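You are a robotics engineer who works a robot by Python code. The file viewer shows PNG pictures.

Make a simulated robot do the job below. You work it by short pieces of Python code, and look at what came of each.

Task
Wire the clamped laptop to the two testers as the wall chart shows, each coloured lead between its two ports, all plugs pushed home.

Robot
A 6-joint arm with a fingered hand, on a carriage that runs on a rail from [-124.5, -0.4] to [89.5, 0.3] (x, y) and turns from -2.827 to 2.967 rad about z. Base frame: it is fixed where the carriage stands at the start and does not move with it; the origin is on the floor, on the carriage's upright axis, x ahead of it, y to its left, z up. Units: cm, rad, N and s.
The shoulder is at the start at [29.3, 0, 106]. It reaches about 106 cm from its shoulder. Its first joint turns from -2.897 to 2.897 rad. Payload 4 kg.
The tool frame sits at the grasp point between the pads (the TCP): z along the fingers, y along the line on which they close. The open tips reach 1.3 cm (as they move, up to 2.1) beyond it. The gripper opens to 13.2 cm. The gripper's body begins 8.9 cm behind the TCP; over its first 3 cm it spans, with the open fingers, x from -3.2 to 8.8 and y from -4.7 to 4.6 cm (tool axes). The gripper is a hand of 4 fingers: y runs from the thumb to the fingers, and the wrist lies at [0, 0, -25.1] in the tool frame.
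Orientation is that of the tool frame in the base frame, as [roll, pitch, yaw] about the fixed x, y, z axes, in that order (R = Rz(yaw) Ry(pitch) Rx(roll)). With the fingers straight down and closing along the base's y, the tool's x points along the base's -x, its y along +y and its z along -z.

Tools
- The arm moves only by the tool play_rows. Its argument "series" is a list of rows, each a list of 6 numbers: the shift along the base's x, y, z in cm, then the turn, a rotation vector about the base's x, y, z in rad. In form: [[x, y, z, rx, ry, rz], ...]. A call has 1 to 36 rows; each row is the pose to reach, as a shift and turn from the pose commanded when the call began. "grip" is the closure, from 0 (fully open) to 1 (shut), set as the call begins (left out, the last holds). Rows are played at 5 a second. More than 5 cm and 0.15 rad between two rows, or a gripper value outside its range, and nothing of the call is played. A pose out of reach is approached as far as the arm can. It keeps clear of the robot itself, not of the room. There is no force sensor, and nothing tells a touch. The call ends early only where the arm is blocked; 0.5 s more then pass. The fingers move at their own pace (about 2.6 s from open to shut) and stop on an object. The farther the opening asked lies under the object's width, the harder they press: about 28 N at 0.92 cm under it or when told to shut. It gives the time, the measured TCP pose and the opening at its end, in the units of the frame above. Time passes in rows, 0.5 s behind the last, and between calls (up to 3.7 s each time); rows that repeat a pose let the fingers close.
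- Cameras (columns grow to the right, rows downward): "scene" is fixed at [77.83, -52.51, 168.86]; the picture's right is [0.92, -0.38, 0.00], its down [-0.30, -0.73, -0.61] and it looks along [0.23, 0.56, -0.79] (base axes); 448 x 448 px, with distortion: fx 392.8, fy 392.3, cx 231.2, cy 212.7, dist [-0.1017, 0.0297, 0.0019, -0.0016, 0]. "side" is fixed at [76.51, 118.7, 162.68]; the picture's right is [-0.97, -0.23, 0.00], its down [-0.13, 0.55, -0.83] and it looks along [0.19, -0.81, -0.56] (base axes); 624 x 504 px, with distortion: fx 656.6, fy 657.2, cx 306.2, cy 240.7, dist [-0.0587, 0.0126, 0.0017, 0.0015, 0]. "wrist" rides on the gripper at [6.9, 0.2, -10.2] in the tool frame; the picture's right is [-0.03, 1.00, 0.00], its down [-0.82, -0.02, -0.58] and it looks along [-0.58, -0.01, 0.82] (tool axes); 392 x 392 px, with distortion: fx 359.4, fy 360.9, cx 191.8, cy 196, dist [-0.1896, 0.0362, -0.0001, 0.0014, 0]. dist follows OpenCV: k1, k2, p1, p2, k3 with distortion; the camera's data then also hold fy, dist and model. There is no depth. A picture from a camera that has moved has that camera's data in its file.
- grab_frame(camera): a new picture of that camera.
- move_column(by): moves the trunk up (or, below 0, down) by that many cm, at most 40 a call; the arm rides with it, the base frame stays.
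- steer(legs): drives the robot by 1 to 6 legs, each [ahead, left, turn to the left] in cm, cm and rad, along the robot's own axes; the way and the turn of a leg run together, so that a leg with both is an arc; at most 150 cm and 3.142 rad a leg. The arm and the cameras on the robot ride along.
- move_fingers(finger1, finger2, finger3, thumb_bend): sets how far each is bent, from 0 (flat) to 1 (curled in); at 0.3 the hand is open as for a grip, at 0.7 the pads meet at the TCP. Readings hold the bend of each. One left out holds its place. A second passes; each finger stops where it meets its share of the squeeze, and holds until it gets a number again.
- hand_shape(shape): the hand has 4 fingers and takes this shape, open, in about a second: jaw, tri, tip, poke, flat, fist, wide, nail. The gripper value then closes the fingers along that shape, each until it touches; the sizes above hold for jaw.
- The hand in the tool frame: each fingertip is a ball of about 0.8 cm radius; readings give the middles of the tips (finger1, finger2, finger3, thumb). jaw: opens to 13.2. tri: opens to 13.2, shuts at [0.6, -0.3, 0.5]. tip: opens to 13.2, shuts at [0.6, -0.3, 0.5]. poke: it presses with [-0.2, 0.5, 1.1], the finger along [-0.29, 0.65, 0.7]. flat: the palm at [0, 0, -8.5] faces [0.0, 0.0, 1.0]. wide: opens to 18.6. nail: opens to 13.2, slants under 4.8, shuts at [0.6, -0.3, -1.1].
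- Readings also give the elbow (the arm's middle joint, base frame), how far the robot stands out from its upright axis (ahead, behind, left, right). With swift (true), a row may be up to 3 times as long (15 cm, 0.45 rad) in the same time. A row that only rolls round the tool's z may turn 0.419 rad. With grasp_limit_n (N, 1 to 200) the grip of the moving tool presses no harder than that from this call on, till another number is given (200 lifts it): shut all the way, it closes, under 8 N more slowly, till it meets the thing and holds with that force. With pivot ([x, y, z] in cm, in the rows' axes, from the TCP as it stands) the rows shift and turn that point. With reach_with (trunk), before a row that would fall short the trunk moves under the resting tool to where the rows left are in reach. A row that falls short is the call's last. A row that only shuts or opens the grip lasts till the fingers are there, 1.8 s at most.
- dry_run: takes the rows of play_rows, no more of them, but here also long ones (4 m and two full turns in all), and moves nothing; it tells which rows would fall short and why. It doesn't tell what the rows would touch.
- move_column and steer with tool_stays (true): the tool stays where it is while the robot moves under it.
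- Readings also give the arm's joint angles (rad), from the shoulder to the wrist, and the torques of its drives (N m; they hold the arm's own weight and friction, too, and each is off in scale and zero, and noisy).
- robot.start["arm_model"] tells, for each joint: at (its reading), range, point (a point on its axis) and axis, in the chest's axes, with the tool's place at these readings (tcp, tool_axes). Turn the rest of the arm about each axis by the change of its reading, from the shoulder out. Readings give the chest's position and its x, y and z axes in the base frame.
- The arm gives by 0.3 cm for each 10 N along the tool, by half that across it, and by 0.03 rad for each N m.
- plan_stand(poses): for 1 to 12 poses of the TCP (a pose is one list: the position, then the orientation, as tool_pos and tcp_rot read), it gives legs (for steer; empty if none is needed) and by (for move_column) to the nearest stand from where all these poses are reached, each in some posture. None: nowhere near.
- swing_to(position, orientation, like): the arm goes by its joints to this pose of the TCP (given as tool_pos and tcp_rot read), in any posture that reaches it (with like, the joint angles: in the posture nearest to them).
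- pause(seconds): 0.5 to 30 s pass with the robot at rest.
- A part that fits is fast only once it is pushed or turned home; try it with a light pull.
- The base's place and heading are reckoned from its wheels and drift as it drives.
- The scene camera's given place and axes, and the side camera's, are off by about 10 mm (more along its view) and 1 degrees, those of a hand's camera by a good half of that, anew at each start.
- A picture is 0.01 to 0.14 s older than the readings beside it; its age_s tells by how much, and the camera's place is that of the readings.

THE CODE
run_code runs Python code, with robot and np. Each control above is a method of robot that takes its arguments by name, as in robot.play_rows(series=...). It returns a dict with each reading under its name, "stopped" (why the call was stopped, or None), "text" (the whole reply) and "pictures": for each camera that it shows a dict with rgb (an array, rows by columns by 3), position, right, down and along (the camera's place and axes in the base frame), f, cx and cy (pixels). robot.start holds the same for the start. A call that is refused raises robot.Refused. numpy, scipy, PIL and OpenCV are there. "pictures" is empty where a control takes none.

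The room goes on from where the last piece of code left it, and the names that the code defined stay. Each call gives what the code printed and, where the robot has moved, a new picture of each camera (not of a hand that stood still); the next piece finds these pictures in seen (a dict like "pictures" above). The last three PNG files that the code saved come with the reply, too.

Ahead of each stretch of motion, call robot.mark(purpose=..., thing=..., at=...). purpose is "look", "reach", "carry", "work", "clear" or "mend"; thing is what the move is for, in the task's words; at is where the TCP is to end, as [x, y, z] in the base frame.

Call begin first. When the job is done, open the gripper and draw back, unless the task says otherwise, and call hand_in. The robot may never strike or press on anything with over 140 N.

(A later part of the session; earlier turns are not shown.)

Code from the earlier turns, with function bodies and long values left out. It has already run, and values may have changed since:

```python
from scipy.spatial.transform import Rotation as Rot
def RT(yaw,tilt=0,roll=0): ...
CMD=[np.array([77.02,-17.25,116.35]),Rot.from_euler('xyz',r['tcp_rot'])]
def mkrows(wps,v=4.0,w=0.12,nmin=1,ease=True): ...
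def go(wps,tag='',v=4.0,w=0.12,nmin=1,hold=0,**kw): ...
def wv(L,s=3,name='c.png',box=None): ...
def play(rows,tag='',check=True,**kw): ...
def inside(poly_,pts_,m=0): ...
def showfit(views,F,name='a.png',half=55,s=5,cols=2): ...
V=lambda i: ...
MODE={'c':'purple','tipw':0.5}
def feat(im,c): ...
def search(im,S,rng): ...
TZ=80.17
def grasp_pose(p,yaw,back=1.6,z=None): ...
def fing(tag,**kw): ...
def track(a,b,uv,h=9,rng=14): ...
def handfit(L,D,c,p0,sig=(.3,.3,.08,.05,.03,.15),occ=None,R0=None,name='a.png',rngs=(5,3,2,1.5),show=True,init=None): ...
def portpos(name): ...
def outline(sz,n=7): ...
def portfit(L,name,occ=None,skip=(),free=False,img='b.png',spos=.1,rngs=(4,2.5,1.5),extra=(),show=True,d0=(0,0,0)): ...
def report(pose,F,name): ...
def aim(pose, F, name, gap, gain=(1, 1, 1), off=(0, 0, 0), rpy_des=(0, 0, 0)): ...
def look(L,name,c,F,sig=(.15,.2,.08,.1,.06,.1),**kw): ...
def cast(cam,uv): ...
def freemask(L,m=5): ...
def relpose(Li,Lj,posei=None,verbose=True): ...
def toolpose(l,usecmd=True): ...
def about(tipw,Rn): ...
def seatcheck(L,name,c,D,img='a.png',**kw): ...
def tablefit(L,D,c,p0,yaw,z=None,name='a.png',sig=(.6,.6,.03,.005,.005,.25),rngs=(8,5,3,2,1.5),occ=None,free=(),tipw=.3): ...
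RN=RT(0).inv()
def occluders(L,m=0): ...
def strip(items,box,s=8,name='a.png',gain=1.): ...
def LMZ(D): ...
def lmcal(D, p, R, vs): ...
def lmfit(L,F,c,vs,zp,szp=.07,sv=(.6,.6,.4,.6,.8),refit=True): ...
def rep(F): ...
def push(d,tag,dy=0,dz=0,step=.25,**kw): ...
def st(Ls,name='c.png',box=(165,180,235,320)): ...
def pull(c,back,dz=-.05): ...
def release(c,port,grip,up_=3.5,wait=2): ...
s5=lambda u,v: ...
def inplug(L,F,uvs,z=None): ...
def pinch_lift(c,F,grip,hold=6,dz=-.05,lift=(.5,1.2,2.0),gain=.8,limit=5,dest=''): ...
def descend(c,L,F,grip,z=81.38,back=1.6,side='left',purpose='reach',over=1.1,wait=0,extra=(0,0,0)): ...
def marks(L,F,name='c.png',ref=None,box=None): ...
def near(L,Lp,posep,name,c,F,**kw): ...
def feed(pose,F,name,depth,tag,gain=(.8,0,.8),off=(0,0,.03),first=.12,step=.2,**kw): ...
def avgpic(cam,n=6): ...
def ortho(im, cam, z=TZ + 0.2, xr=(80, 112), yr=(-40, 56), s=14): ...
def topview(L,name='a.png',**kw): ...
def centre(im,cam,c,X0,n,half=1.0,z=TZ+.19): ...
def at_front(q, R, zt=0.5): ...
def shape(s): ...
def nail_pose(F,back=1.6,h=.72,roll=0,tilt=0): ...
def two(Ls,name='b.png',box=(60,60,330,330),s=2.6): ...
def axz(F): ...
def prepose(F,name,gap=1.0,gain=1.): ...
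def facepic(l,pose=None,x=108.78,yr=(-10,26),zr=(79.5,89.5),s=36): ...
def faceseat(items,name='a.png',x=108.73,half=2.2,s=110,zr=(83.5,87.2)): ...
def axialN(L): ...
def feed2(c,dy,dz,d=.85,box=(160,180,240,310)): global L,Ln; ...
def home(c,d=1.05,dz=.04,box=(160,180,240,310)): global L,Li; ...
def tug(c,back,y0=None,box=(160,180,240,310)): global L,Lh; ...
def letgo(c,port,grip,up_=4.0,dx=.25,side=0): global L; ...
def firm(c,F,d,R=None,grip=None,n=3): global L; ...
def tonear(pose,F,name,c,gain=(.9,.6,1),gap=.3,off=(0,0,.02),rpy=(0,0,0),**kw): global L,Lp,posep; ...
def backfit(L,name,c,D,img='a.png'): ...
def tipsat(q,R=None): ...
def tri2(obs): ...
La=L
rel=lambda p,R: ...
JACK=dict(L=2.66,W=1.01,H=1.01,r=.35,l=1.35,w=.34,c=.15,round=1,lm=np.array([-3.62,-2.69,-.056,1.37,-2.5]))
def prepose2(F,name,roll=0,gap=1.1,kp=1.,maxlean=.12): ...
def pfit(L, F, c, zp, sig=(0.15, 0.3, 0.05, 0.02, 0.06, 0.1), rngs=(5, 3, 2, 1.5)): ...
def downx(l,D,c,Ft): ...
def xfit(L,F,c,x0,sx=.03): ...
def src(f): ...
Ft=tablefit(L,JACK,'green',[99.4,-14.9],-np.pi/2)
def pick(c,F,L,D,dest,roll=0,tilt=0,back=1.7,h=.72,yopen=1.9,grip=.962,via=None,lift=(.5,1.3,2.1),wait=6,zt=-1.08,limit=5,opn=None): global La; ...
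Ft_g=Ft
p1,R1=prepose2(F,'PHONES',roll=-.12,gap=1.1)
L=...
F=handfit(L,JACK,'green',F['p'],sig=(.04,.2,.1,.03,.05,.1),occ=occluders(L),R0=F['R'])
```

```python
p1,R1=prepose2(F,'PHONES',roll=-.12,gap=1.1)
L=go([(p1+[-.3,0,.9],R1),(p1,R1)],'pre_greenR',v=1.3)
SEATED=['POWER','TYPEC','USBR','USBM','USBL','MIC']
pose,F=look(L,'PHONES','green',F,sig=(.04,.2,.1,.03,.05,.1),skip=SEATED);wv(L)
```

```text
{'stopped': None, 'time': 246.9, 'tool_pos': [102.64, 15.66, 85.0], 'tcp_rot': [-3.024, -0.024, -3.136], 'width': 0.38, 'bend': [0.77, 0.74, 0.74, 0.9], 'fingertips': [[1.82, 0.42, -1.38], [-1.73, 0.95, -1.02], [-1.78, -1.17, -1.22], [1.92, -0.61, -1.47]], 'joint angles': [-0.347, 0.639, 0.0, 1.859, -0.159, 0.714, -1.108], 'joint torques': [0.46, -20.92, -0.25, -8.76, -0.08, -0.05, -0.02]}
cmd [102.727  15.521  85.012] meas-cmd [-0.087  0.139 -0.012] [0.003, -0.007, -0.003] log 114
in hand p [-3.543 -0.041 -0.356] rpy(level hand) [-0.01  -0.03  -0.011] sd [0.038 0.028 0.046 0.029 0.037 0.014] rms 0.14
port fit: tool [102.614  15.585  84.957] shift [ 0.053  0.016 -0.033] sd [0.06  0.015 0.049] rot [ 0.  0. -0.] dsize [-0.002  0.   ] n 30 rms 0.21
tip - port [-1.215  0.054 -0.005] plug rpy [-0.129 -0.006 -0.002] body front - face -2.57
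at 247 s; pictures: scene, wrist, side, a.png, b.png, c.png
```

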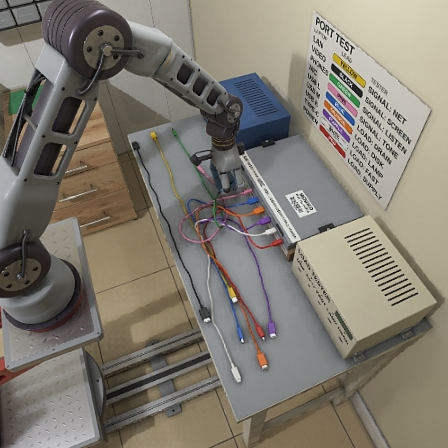

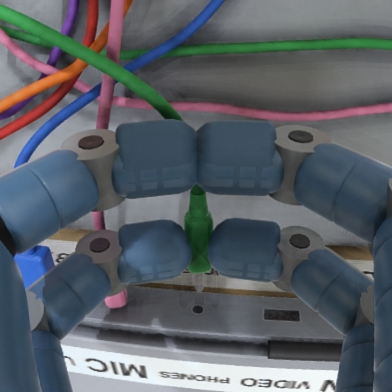

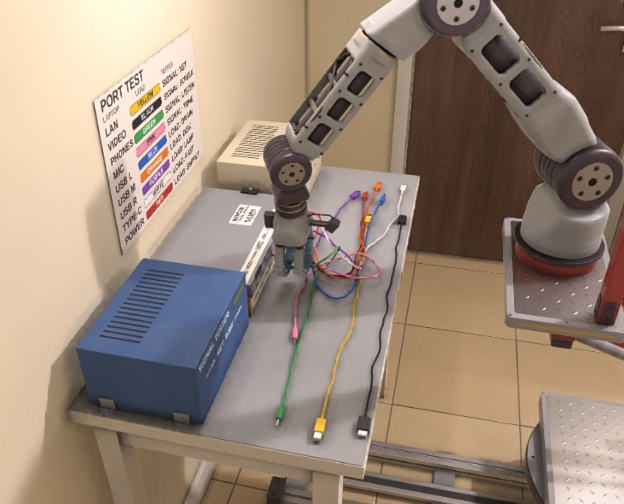

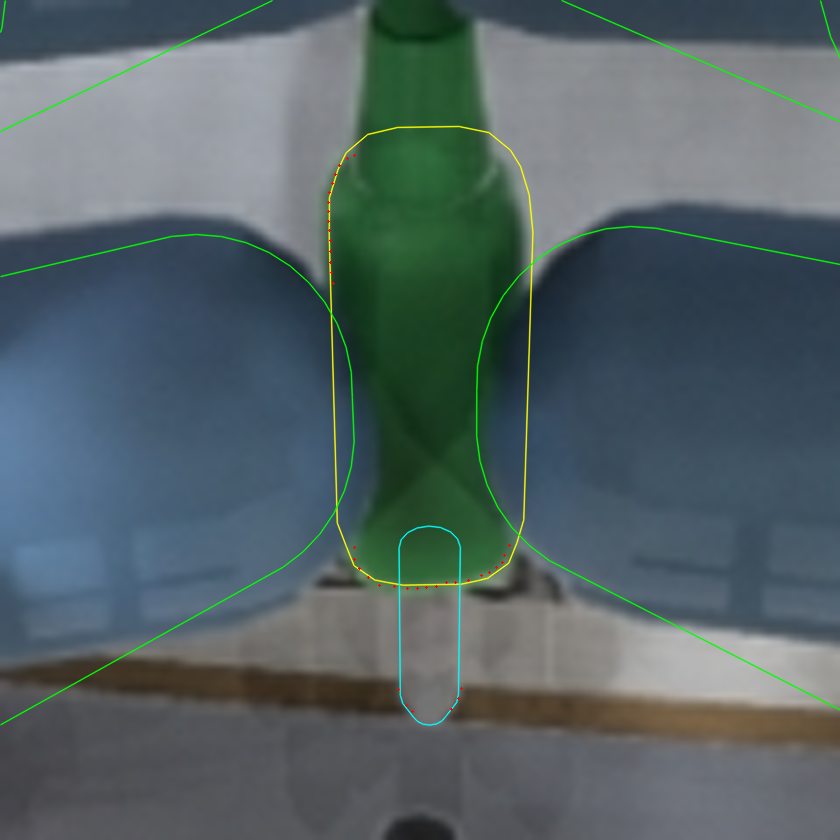

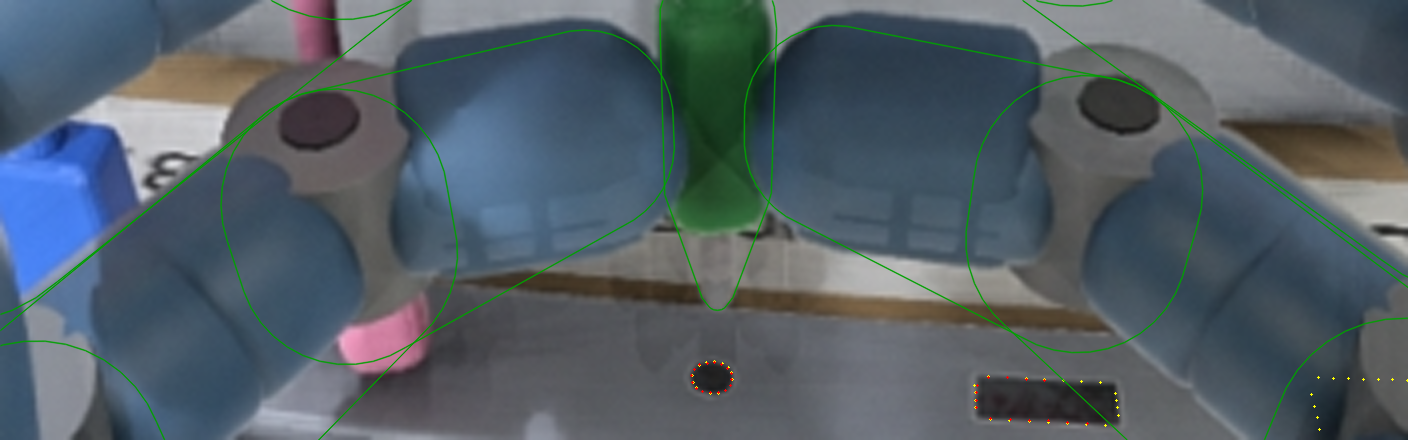

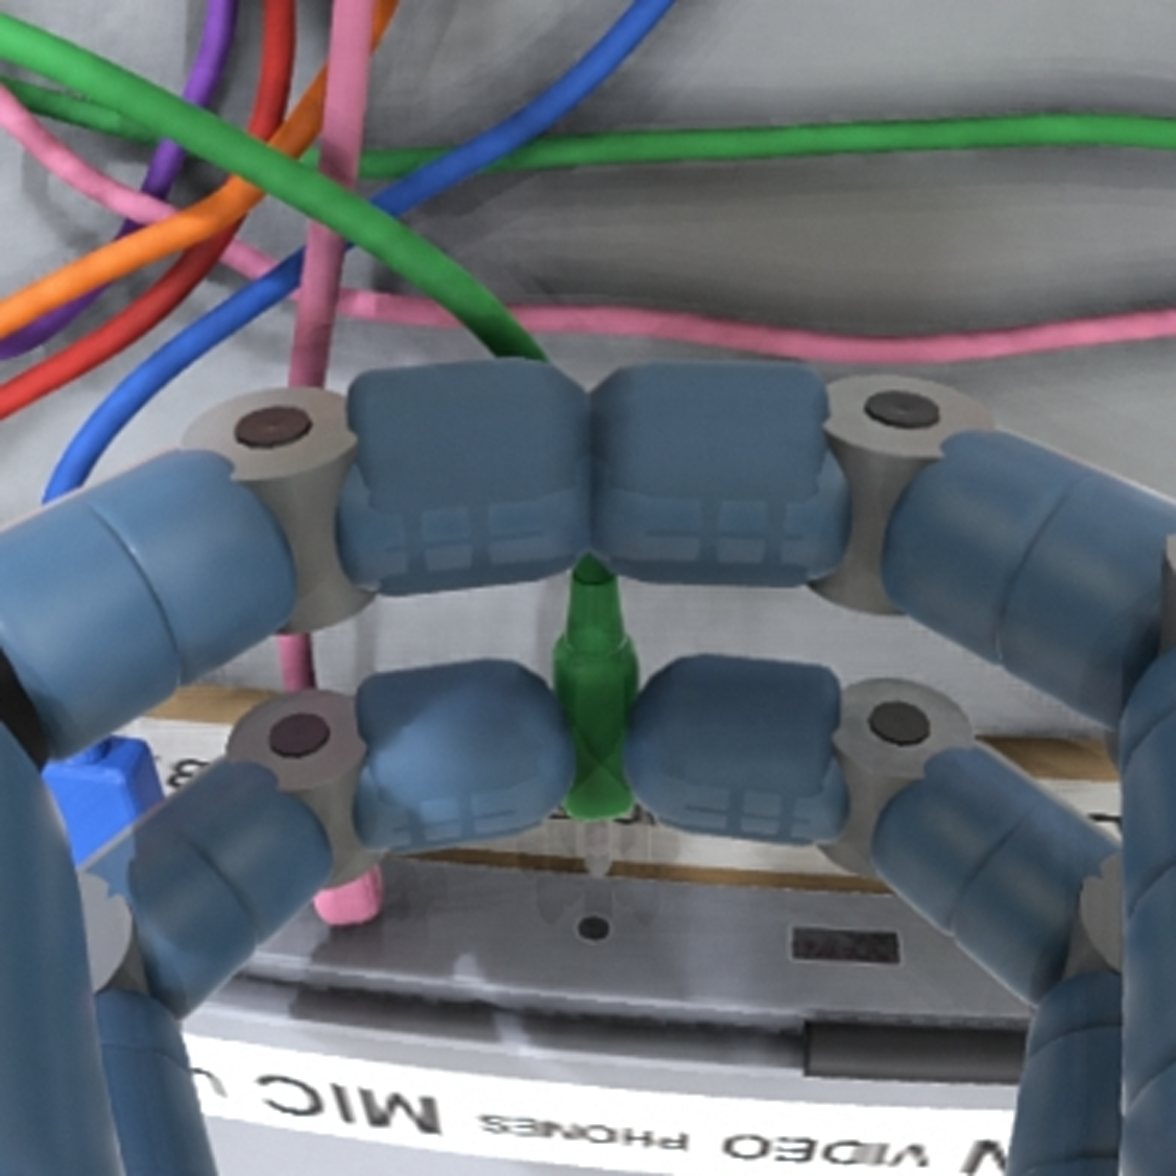

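```python
pose,F=tonear(pose,F,'PHONES','green',gain=(0,.6,1),gap=.28,rpy=(-.12,0,0),skip=SEATED)
```

```text
{'stopped': None, 'time': 248.3, 'tool_pos': [103.63, 15.53, 84.92], 'tcp_rot': [-3.026, -0.035, -3.126], 'width': 0.38, 'bend': [0.77, 0.74, 0.74, 0.9], 'fingertips': [[1.82, 0.42, -1.38], [-1.73, 0.95, -1.02], [-1.78, -1.17, -1.22], [1.92, -0.61, -1.47]], 'joint angles': [-0.337, 0.656, 0.0, 1.822, -0.148, 0.737, -1.138], 'joint torques': [-0.58, -21.41, -0.27, -9.73, -0.04, 0.05, 0.06]}
cmd [103.661  15.457  85.055] meas-cmd [-0.031  0.073 -0.135] [0.004, 0.0, 0.005] log 115
in hand p [-3.539 -0.072 -0.354] rpy(level hand) [-0.026 -0.03  -0.026] sd [0.029 0.047 0.022 0.081 0.019 0.023] rms 0.14
pic move [ 1.047 -0.144 -0.168] [ 0.018 -0.008  0.028] | read move [ 0.998 -0.087 -0.016] [0.003 0.01  0.01 ] n 2073 rms 0.85
tip - port [-0.175 -0.01  -0.127] plug rpy [-0.127 -0.016  0.011] body front - face -1.53
port fit: tool [103.614  15.541  84.932] shift [ 0.056  0.059 -0.041] sd [0.055 0.014 0.049] rot [ 0.  0. -0.] dsize [-0.001  0.   ] n 19 rms 0.20
tip - port [-0.216  0.008 -0.072] plug rpy [-0.143  0.002 -0.006] body front - face -1.57
model marks [191.682 216.505 273.06  292.304 207.998]
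at 249 s; pictures: scene, wrist, side, a.png, b.png, c.png
```

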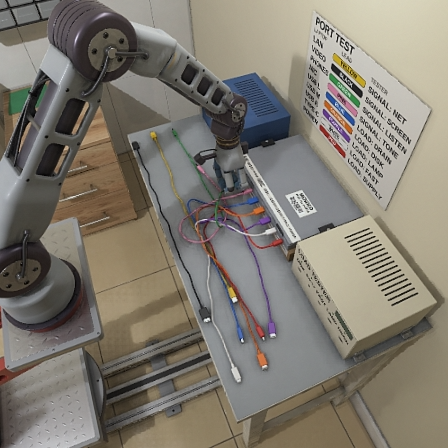

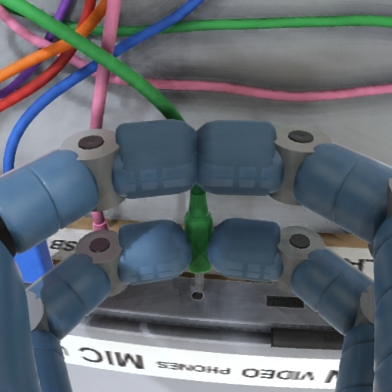

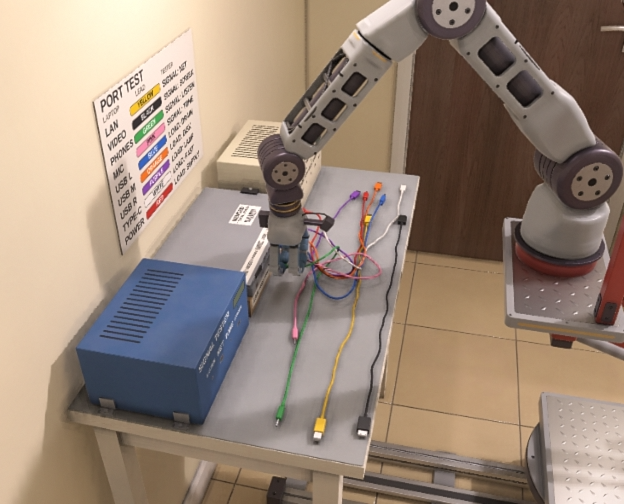

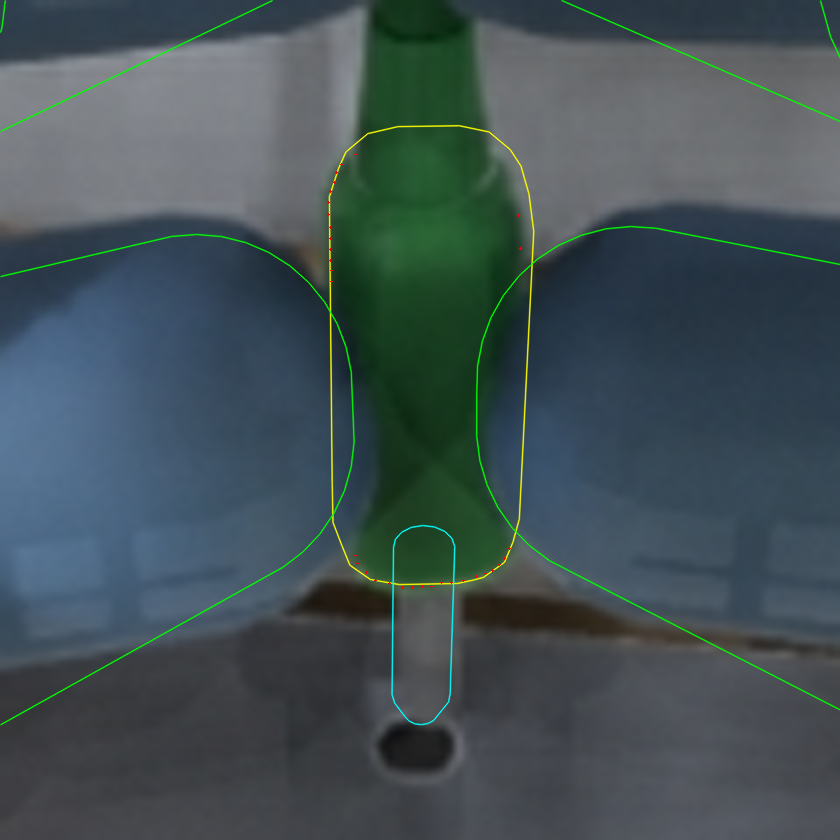

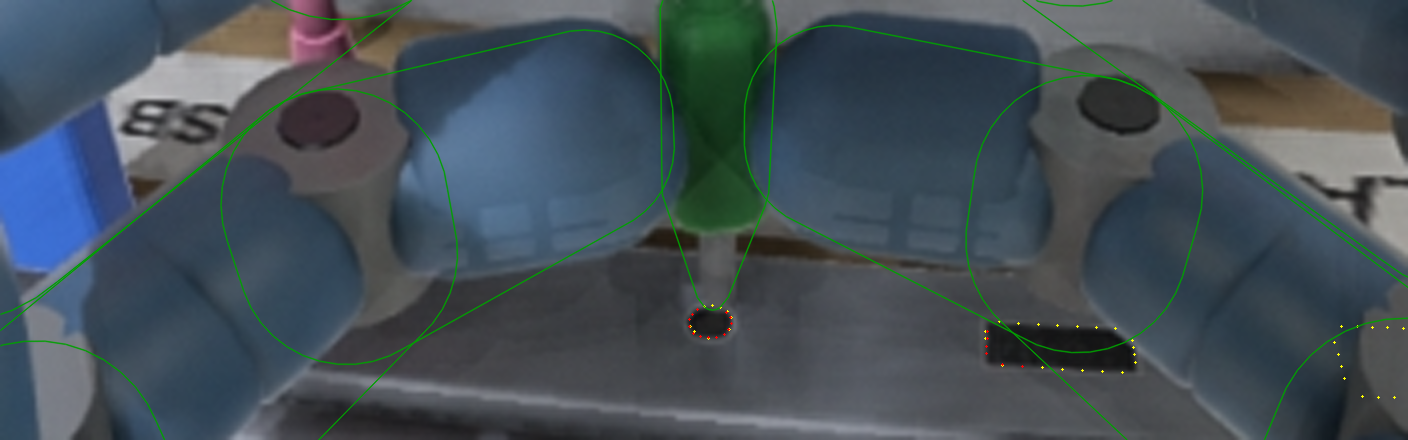

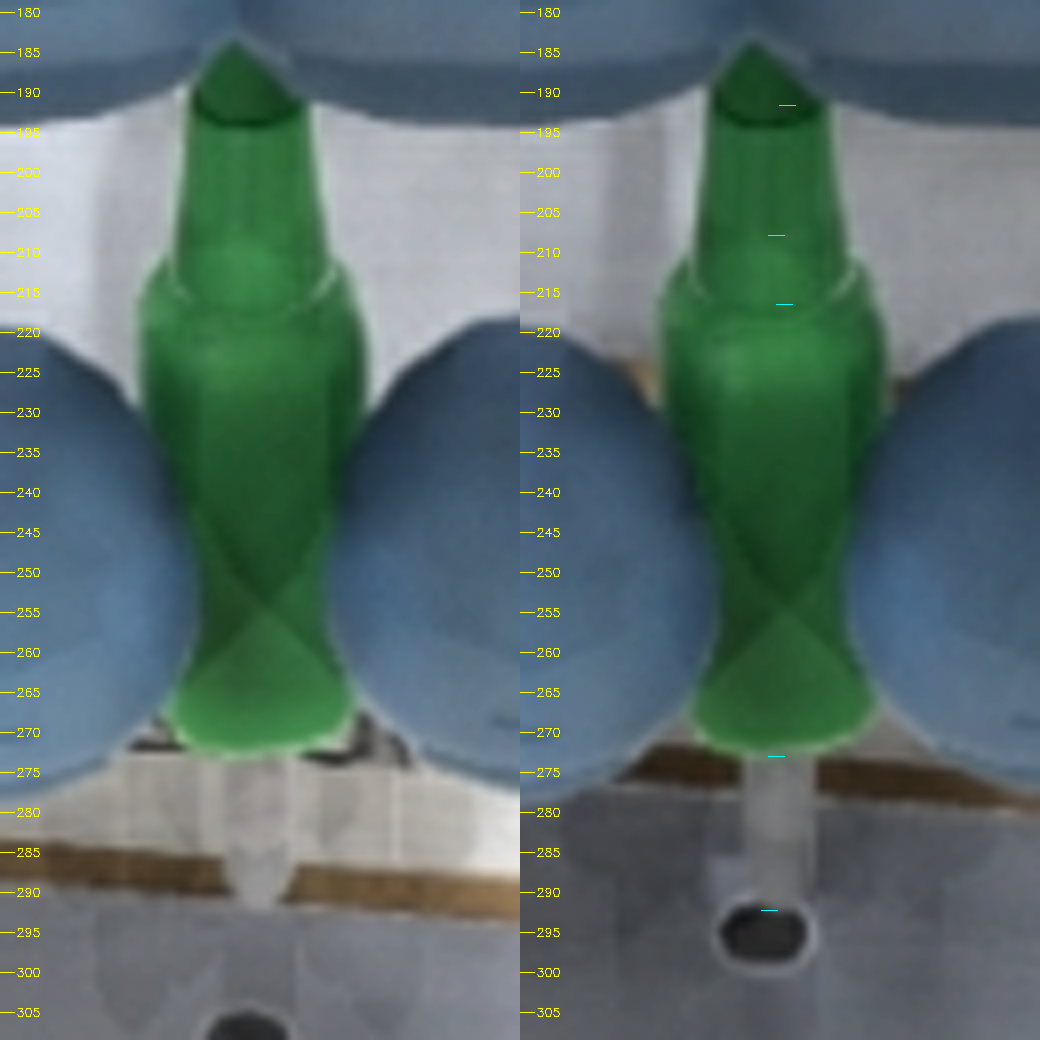

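```python
feed2('green',-.06,.04,d=.8,box=(160,185,240,315))
```

```text
{'stopped': None, 'time': 249.8, 'tool_pos': [104.37, 15.54, 85.1], 'tcp_rot': [-3.026, -0.034, -3.126], 'width': 0.38, 'bend': [0.77, 0.74, 0.74, 0.9], 'fingertips': [[1.82, 0.42, -1.38], [-1.73, 0.95, -1.02], [-1.78, -1.17, -1.22], [1.92, -0.61, -1.47]], 'joint angles': [-0.332, 0.665, 0.0, 1.799, -0.147, 0.75, -1.145], 'joint torques': [0.68, -21.52, -0.17, -11.86, -0.12, -0.46, 0.01]}
cmd [104.461  15.397  85.115] meas-cmd [-0.091  0.143 -0.015] [0.004, -0.001, 0.005] log 116
pic move [ 0.801 -0.123  0.027] [ 0.009 -0.011  0.011] | read move [ 0.752 -0.036  0.152] [ 0.    -0.002 -0.   ] n 2013 rms 0.78
N 1.796875
at 250 s; pictures: scene, wrist, side, c.png
```

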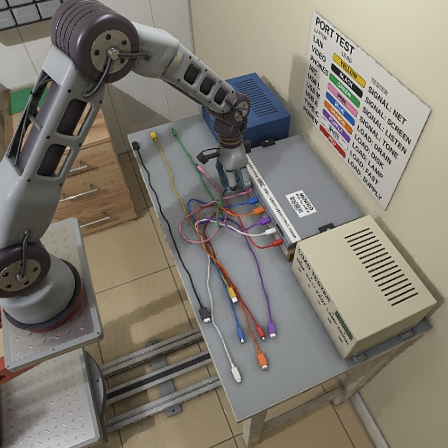

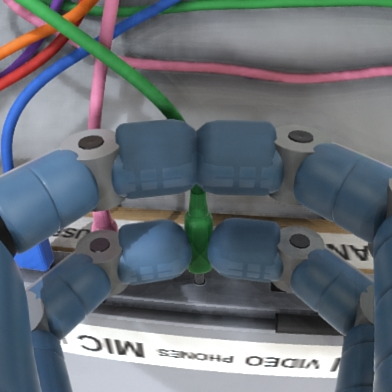

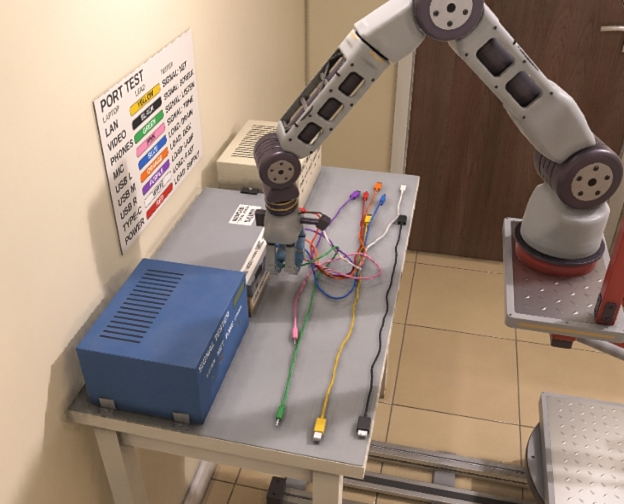

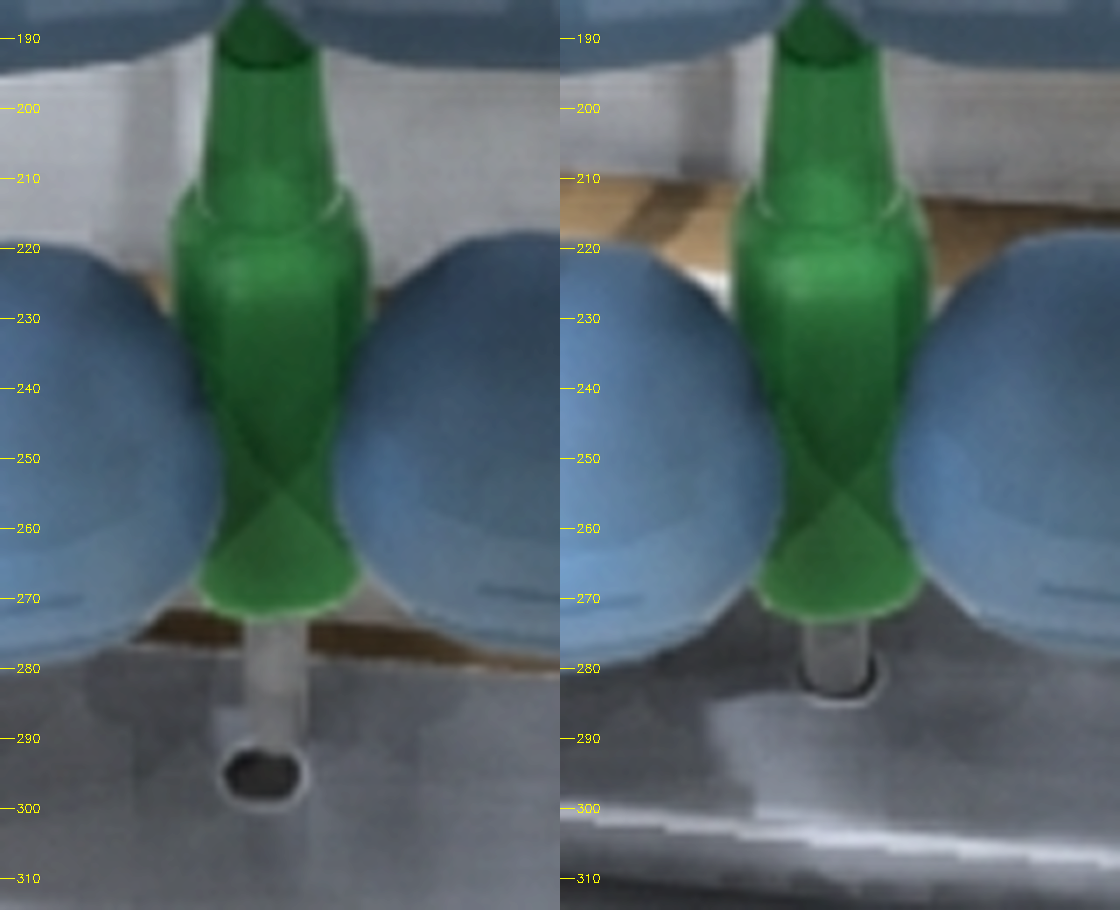

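```python
home('green',1.38,dz=.02,box=(160,185,240,315));faceseat([(L,15.55),(L,11.95),(L,8.35)])
```

```text
{'stopped': None, 'time': 251.3, 'tool_pos': [105.28, 15.53, 85.06], 'tcp_rot': [-3.025, -0.035, -3.129], 'width': 0.38, 'bend': [0.77, 0.74, 0.74, 0.9], 'fingertips': [[1.82, 0.42, -1.38], [-1.73, 0.95, -1.02], [-1.78, -1.17, -1.22], [1.92, -0.61, -1.47]], 'joint angles': [-0.328, 0.684, 0.0, 1.761, -0.145, 0.773, -1.15], 'joint torques': [1.77, -23.79, -0.11, -19.61, -0.78, -2.86, -0.03]}
cmd [105.841  15.397  85.135] meas-cmd [-0.561  0.133 -0.075] [0.003, 0.0, 0.002] log 117
pic move [ 1.031 -0.029 -0.121] [ 0.013 -0.009  0.015] | read move [ 0.948  0.059 -0.01 ] [-0.002  0.003 -0.003] n 1833 rms 0.82
N 11.171875
at 251 s; pictures: scene, wrist, side, c.png, a.png
```

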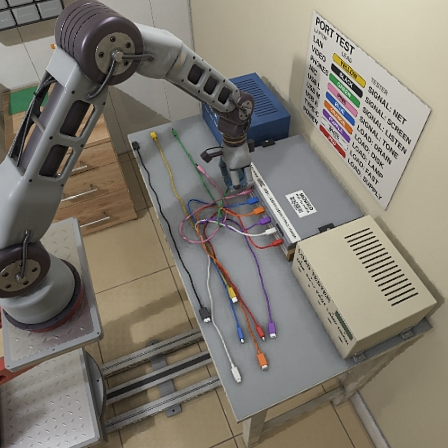

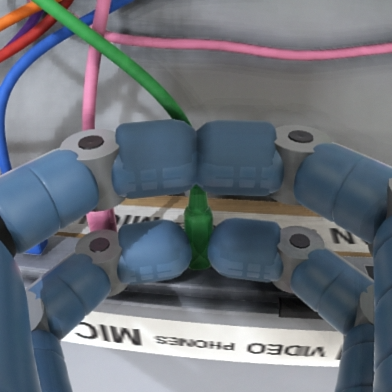

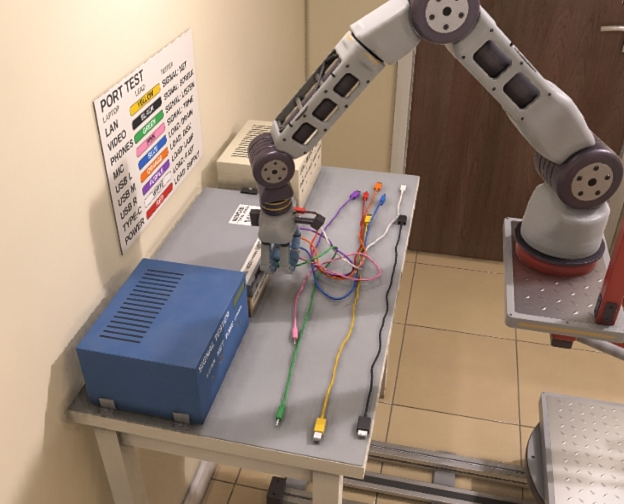

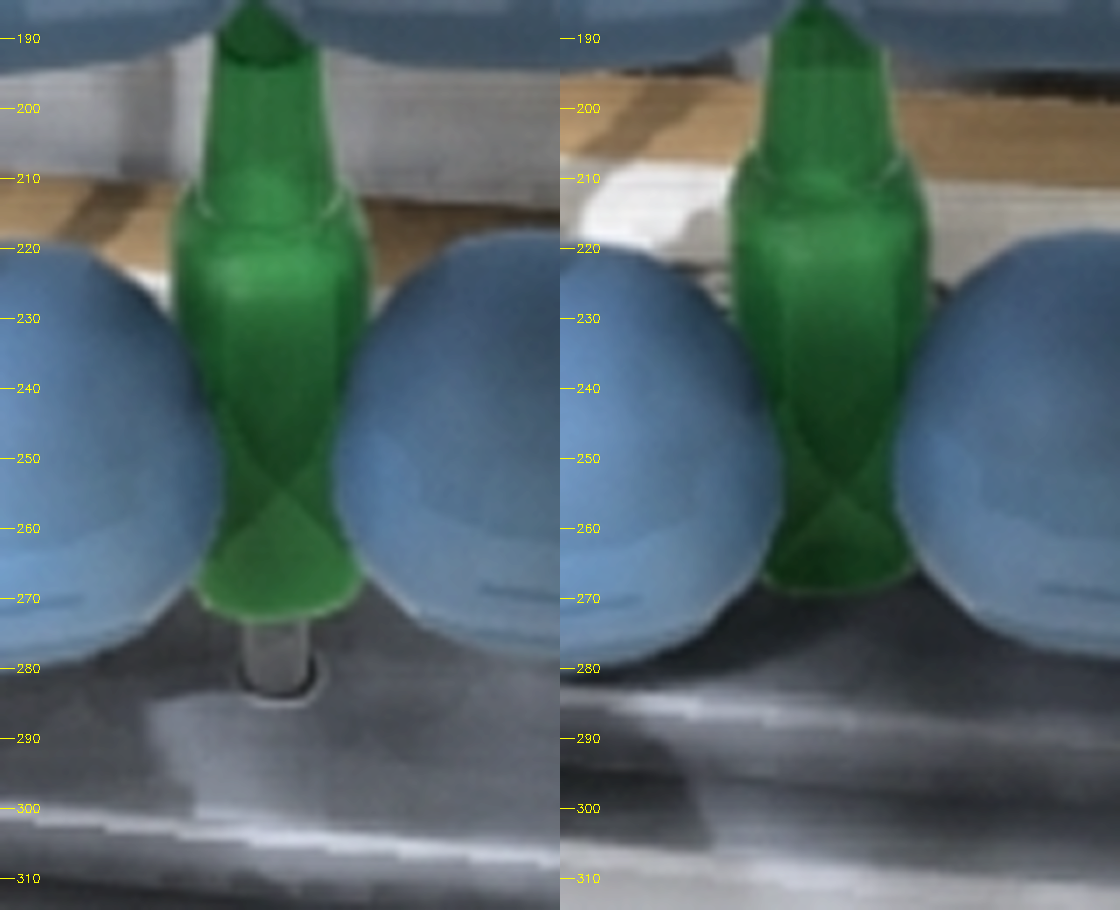

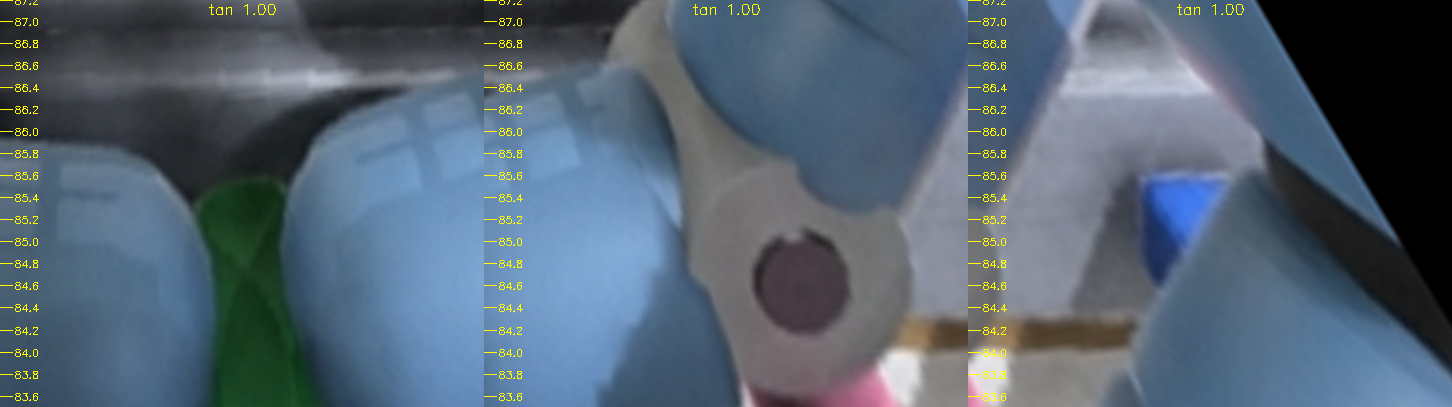

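```python
tug('green',.78,15.55,box=(160,185,240,315))
```

```text
{'stopped': None, 'time': 252.1, 'tool_pos': [105.27, 15.51, 85.07], 'tcp_rot': [-3.026, -0.034, -3.126], 'width': 0.37, 'bend': [0.77, 0.74, 0.74, 0.9], 'fingertips': [[1.82, 0.42, -1.38], [-1.73, 0.95, -1.02], [-1.7, -1.12, -1.06], [1.92, -0.61, -1.47]], 'joint angles': [-0.328, 0.679, 0.0, 1.772, -0.145, 0.763, -1.15], 'joint torques': [-1.44, -21.9, 0.14, -5.76, 0.28, 0.93, 0.0]}
cmd [105.061  15.397  85.105] meas-cmd [ 0.209  0.113 -0.035] [0.004, -0.001, 0.005] log 118
N -3.6328125
at 252 s; pictures: scene, wrist, side, c.png, a.png
```

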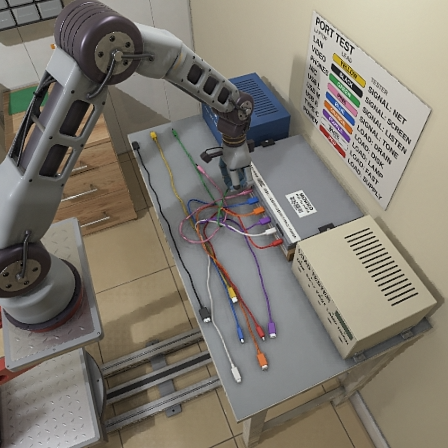

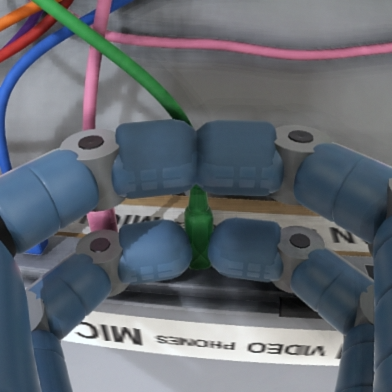

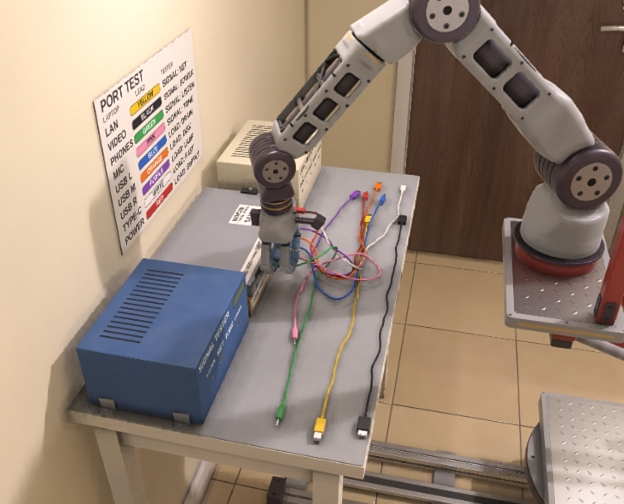

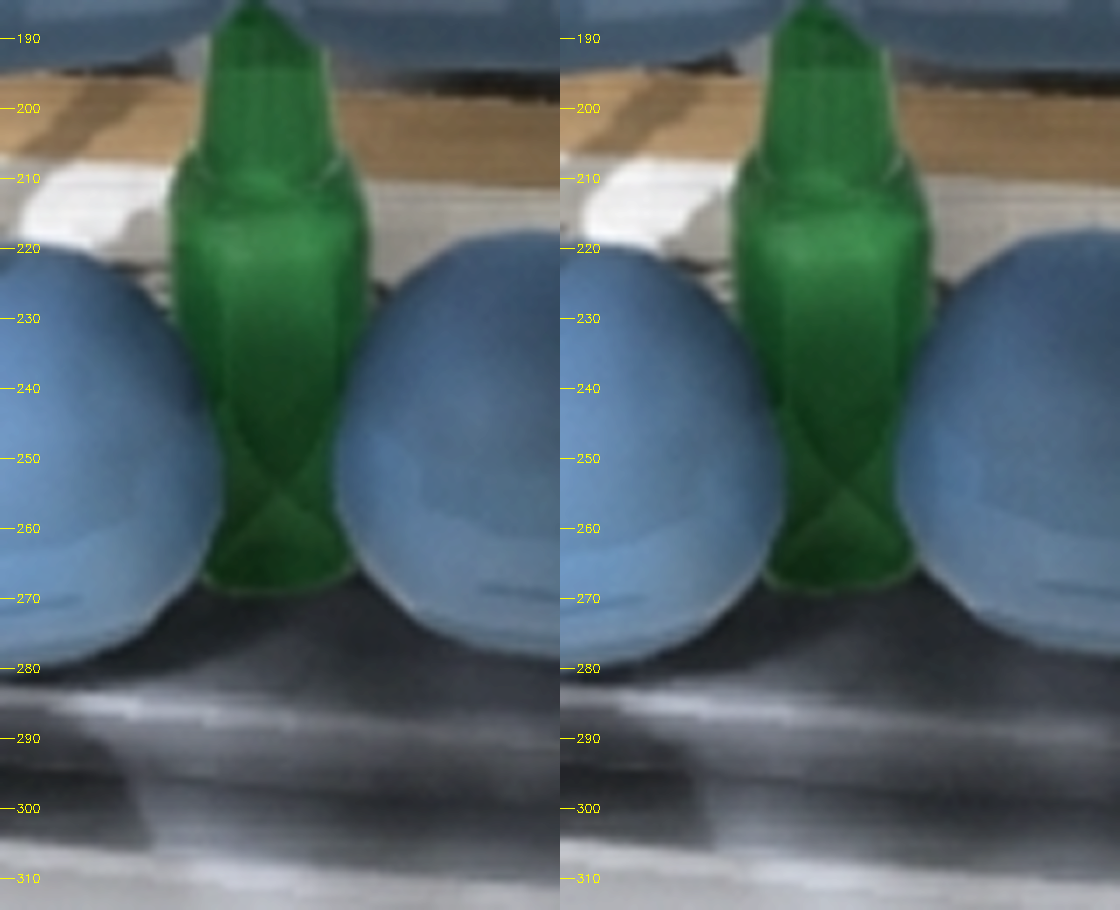

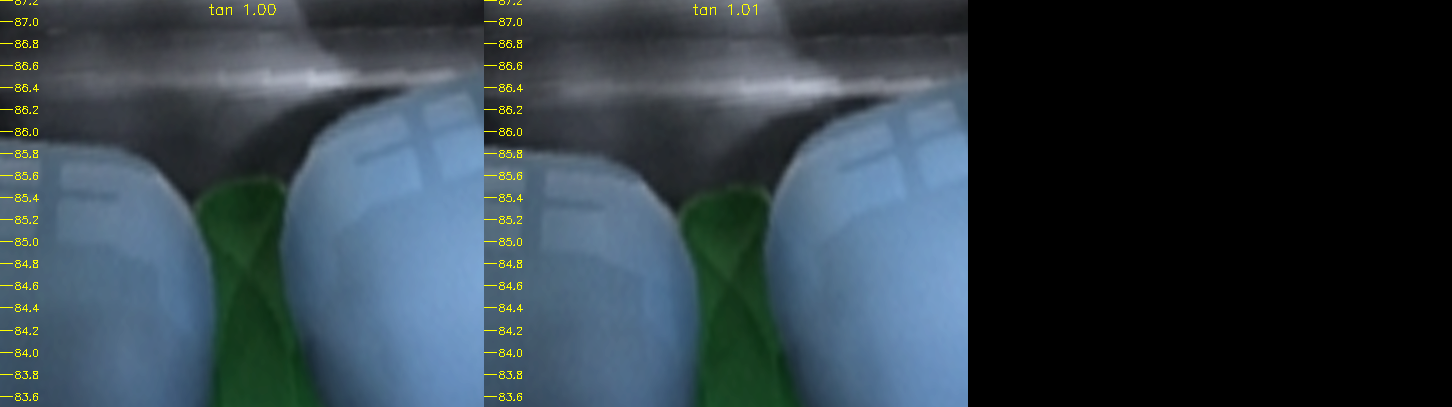

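```python
letgo('green','PHONES',.87,dx=.18,side=.4);faceseat([(L,15.55),(L,11.95),(L,8.35)])
```

```text
{'stopped': None, 'time': 254.0, 'tool_pos': [103.9, 15.97, 88.99], 'tcp_rot': [-3.026, -0.035, -3.124], 'width': 1.7, 'bend': [0.7, 0.7, 0.7, 0.55], 'fingertips': [[1.79, 1.72, -0.98], [-1.81, 1.73, -0.98], [-1.78, -1.71, -1.1], [1.93, -1.67, -1.01]], 'joint angles': [-0.344, 0.595, 0.0, 1.798, -0.136, 0.822, -1.148], 'joint torques': [-0.27, -20.24, -0.11, -10.43, 0.02, 0.11, -0.01]}
cmd [103.861  15.797  89.105] meas-cmd [ 0.039  0.173 -0.115] [0.004, 0.0, 0.007] log 119
at 254 s; pictures: scene, wrist, side, b.png, c.png, a.png
```

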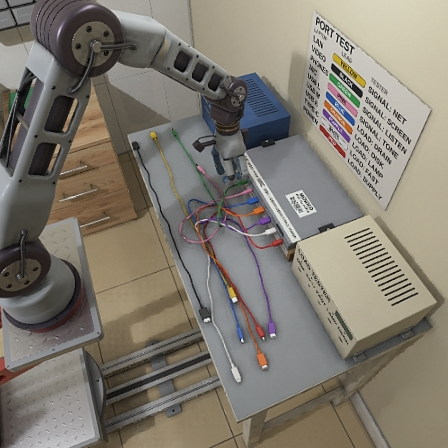

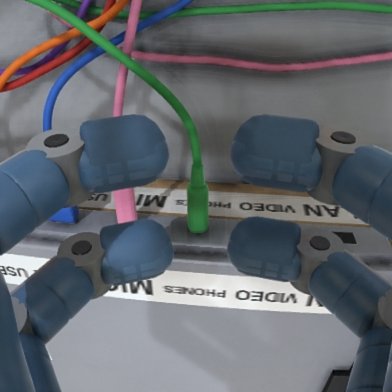

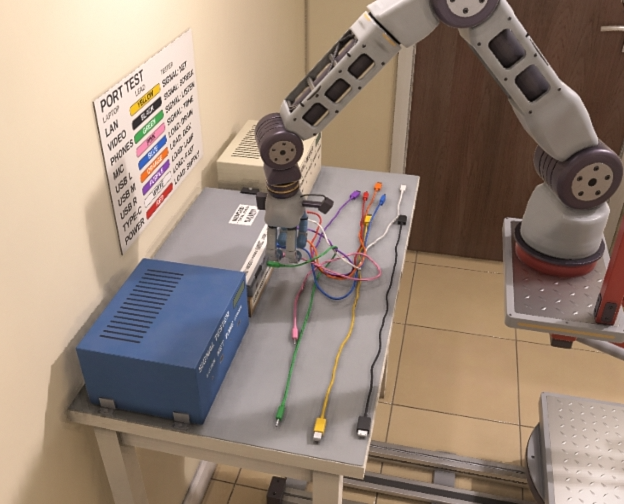

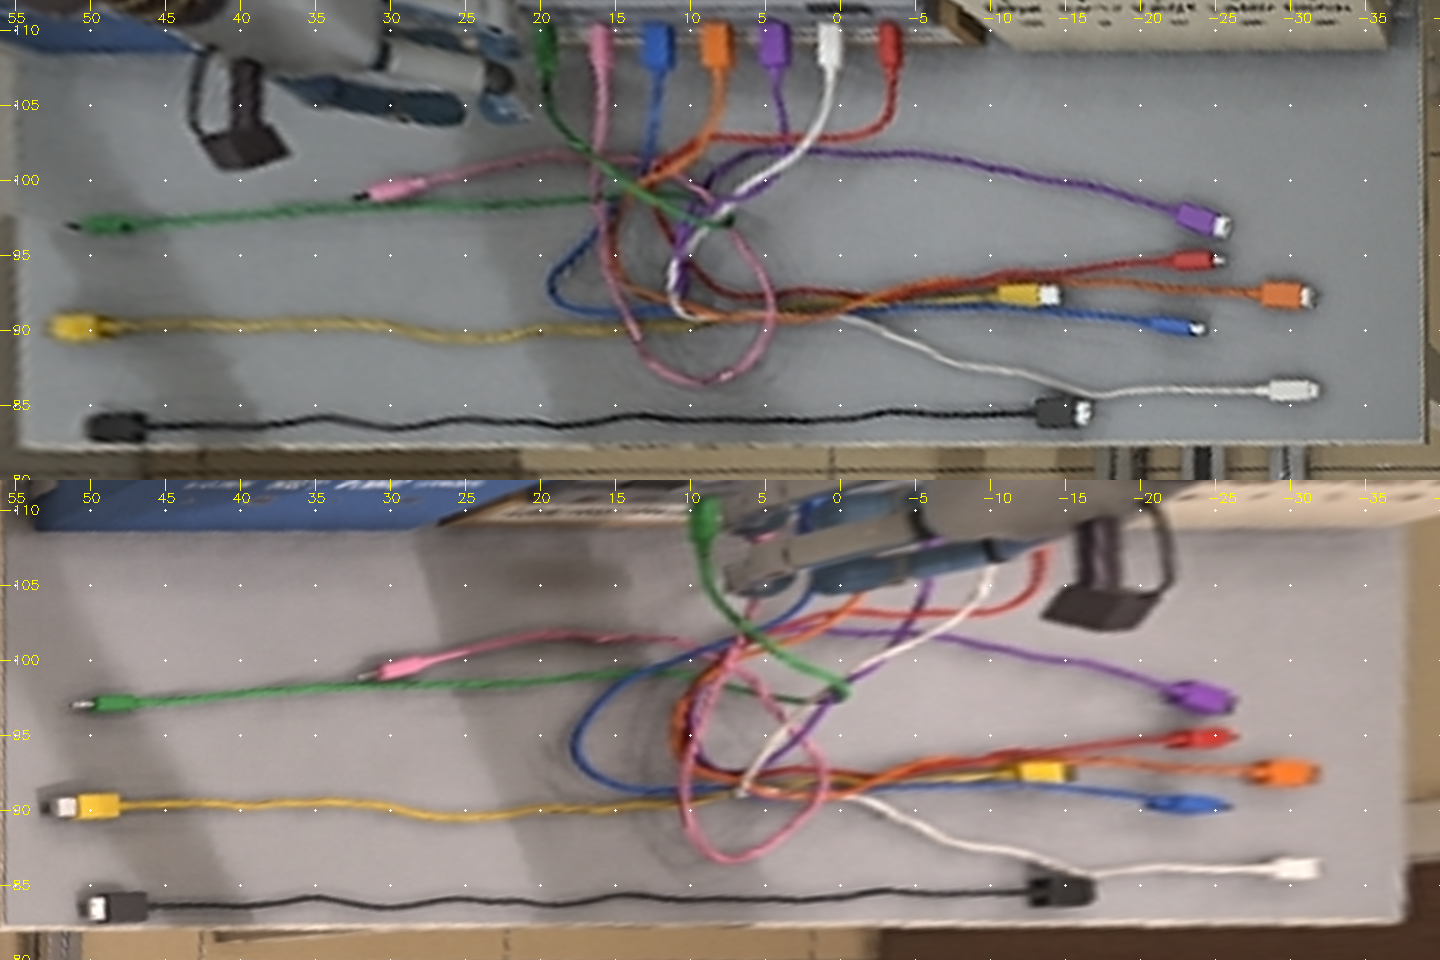

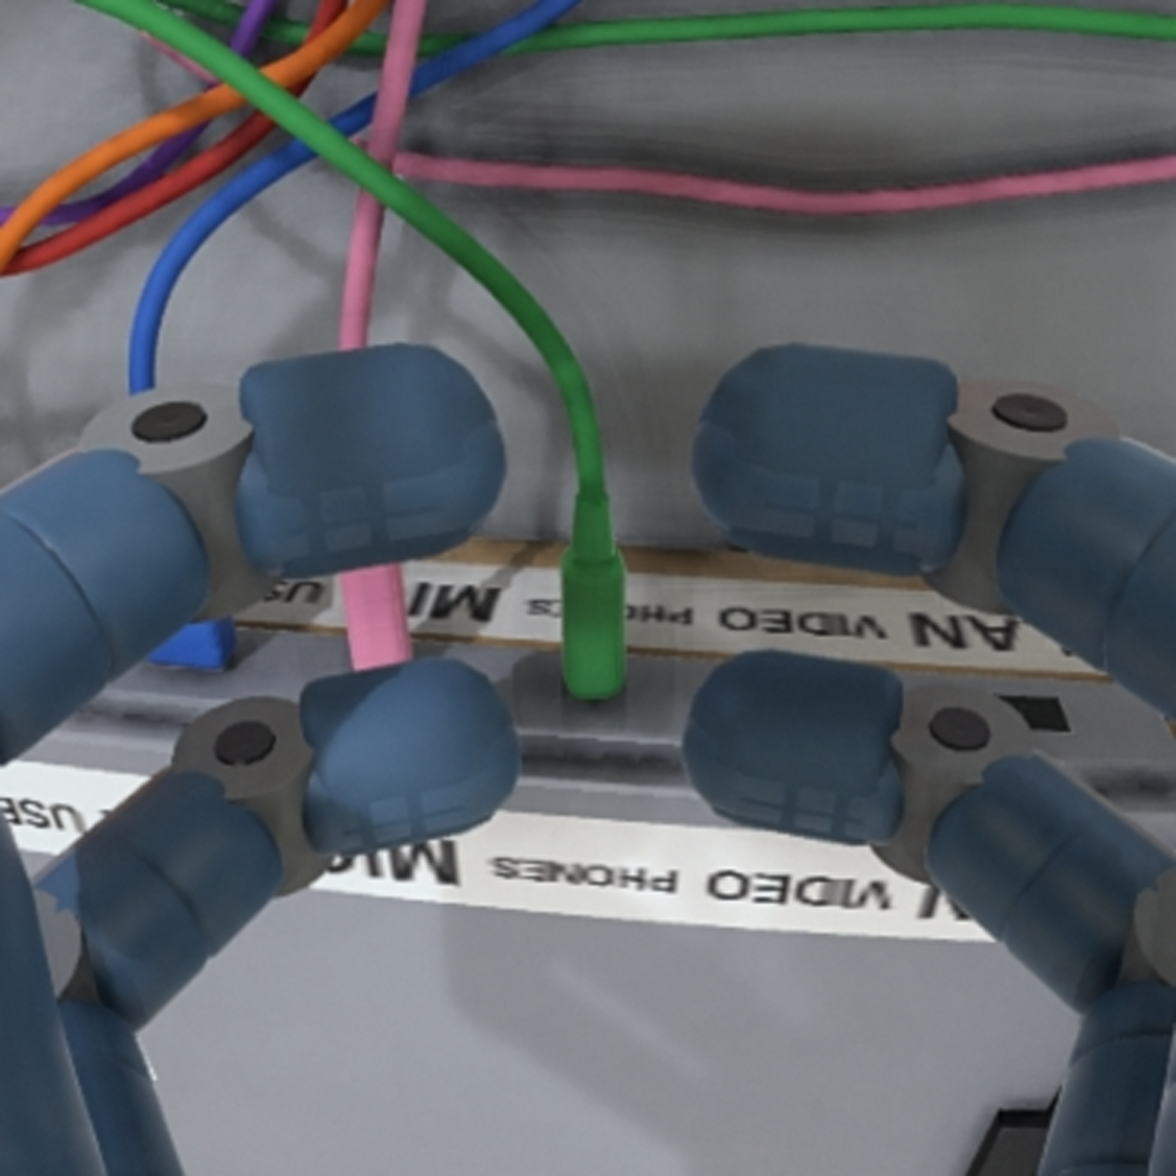

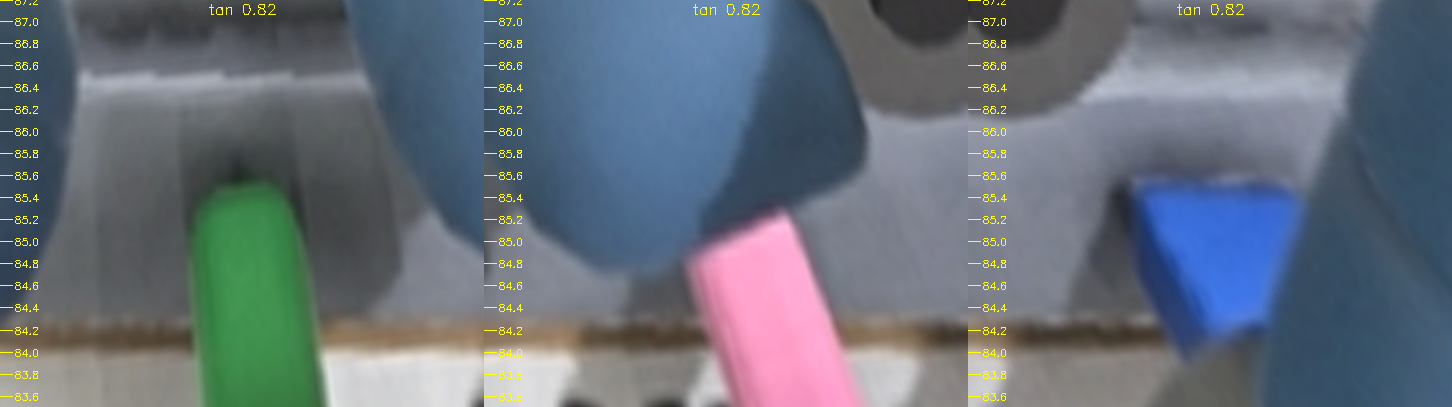

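```python
SEATED+=['PHONES']
print(robot.start['arm_model'].keys() if isinstance(robot.start['arm_model'],dict) else None)
R=RT(1.74);g=at_front([99.35,29.3,TZ+3.5],R,-1.08)
wps=[([102.3,20.5,89.6],RT(.5,0,-.05)),([100.3,26.0,87.2],RT(1.35)),(g,R)]
rows=mkrows(wps);print(len(rows),robot.dry_run(series=rows.round(4).tolist())['text'])
print([ (j['range']) for j in robot.start['arm_model']['joints']] if 'joints' in robot.start['arm_model'] else robot.start['arm_model'])
```

```text
dict_keys(['at', 'range', 'point', 'axis', 'slides', 'tcp', 'tool_axes'])
17 every row is in reach
fingertips at the last pose, as now bent (base frame): [[98.3, 25.5, 83.6], [97.6, 29.1, 83.7], [101.0, 29.7, 83.7], [101.6, 26.0, 83.6]]
{'at': [0.61226, -0.26005, 0.0, 2.1094, 0.0, 1.29224, -2.18306], 'range': [[-2.86234, 2.86234], [-1.46608, 2.05949], [0.0, 0.0], [0.03491, 2.56563], [-2.86234, 2.86234], [-2.00713, 2.00713], [-3.00197, 3.00197]], 'point': [[0.0, 0.0, -16.25], [0.0, 0.0, 0.0], [-2.68, 1.88, 12.29], [-5.76, 4.04, 42.0], [4.61, -3.24, 42.55], [24.73, -17.37, 35.51], [24.73, -17.37, 28.51]], 'axis': [[0.0, 0.0, -1.0], [0.5747, 0.8184, 0.0], [0.0, 0.0, 0.0], [0.5747, 0.8184, 0.0], [0.7868, -0.5525, -0.275], [0.5747, 0.8184, -0.0001], [0.0, -0.0001, -1.0]], 'slides': [False, False, False, False, False, False, False], 'tcp': [24.73, -17.37, 10.38], 'tool_axes': [[-1.0, -0.0001, 0.0], [-0.0001, 1.0, -0.0001], [0.0, -0.0001, -1.0]]}
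at 254 s; pictures: scene, wrist, side
```

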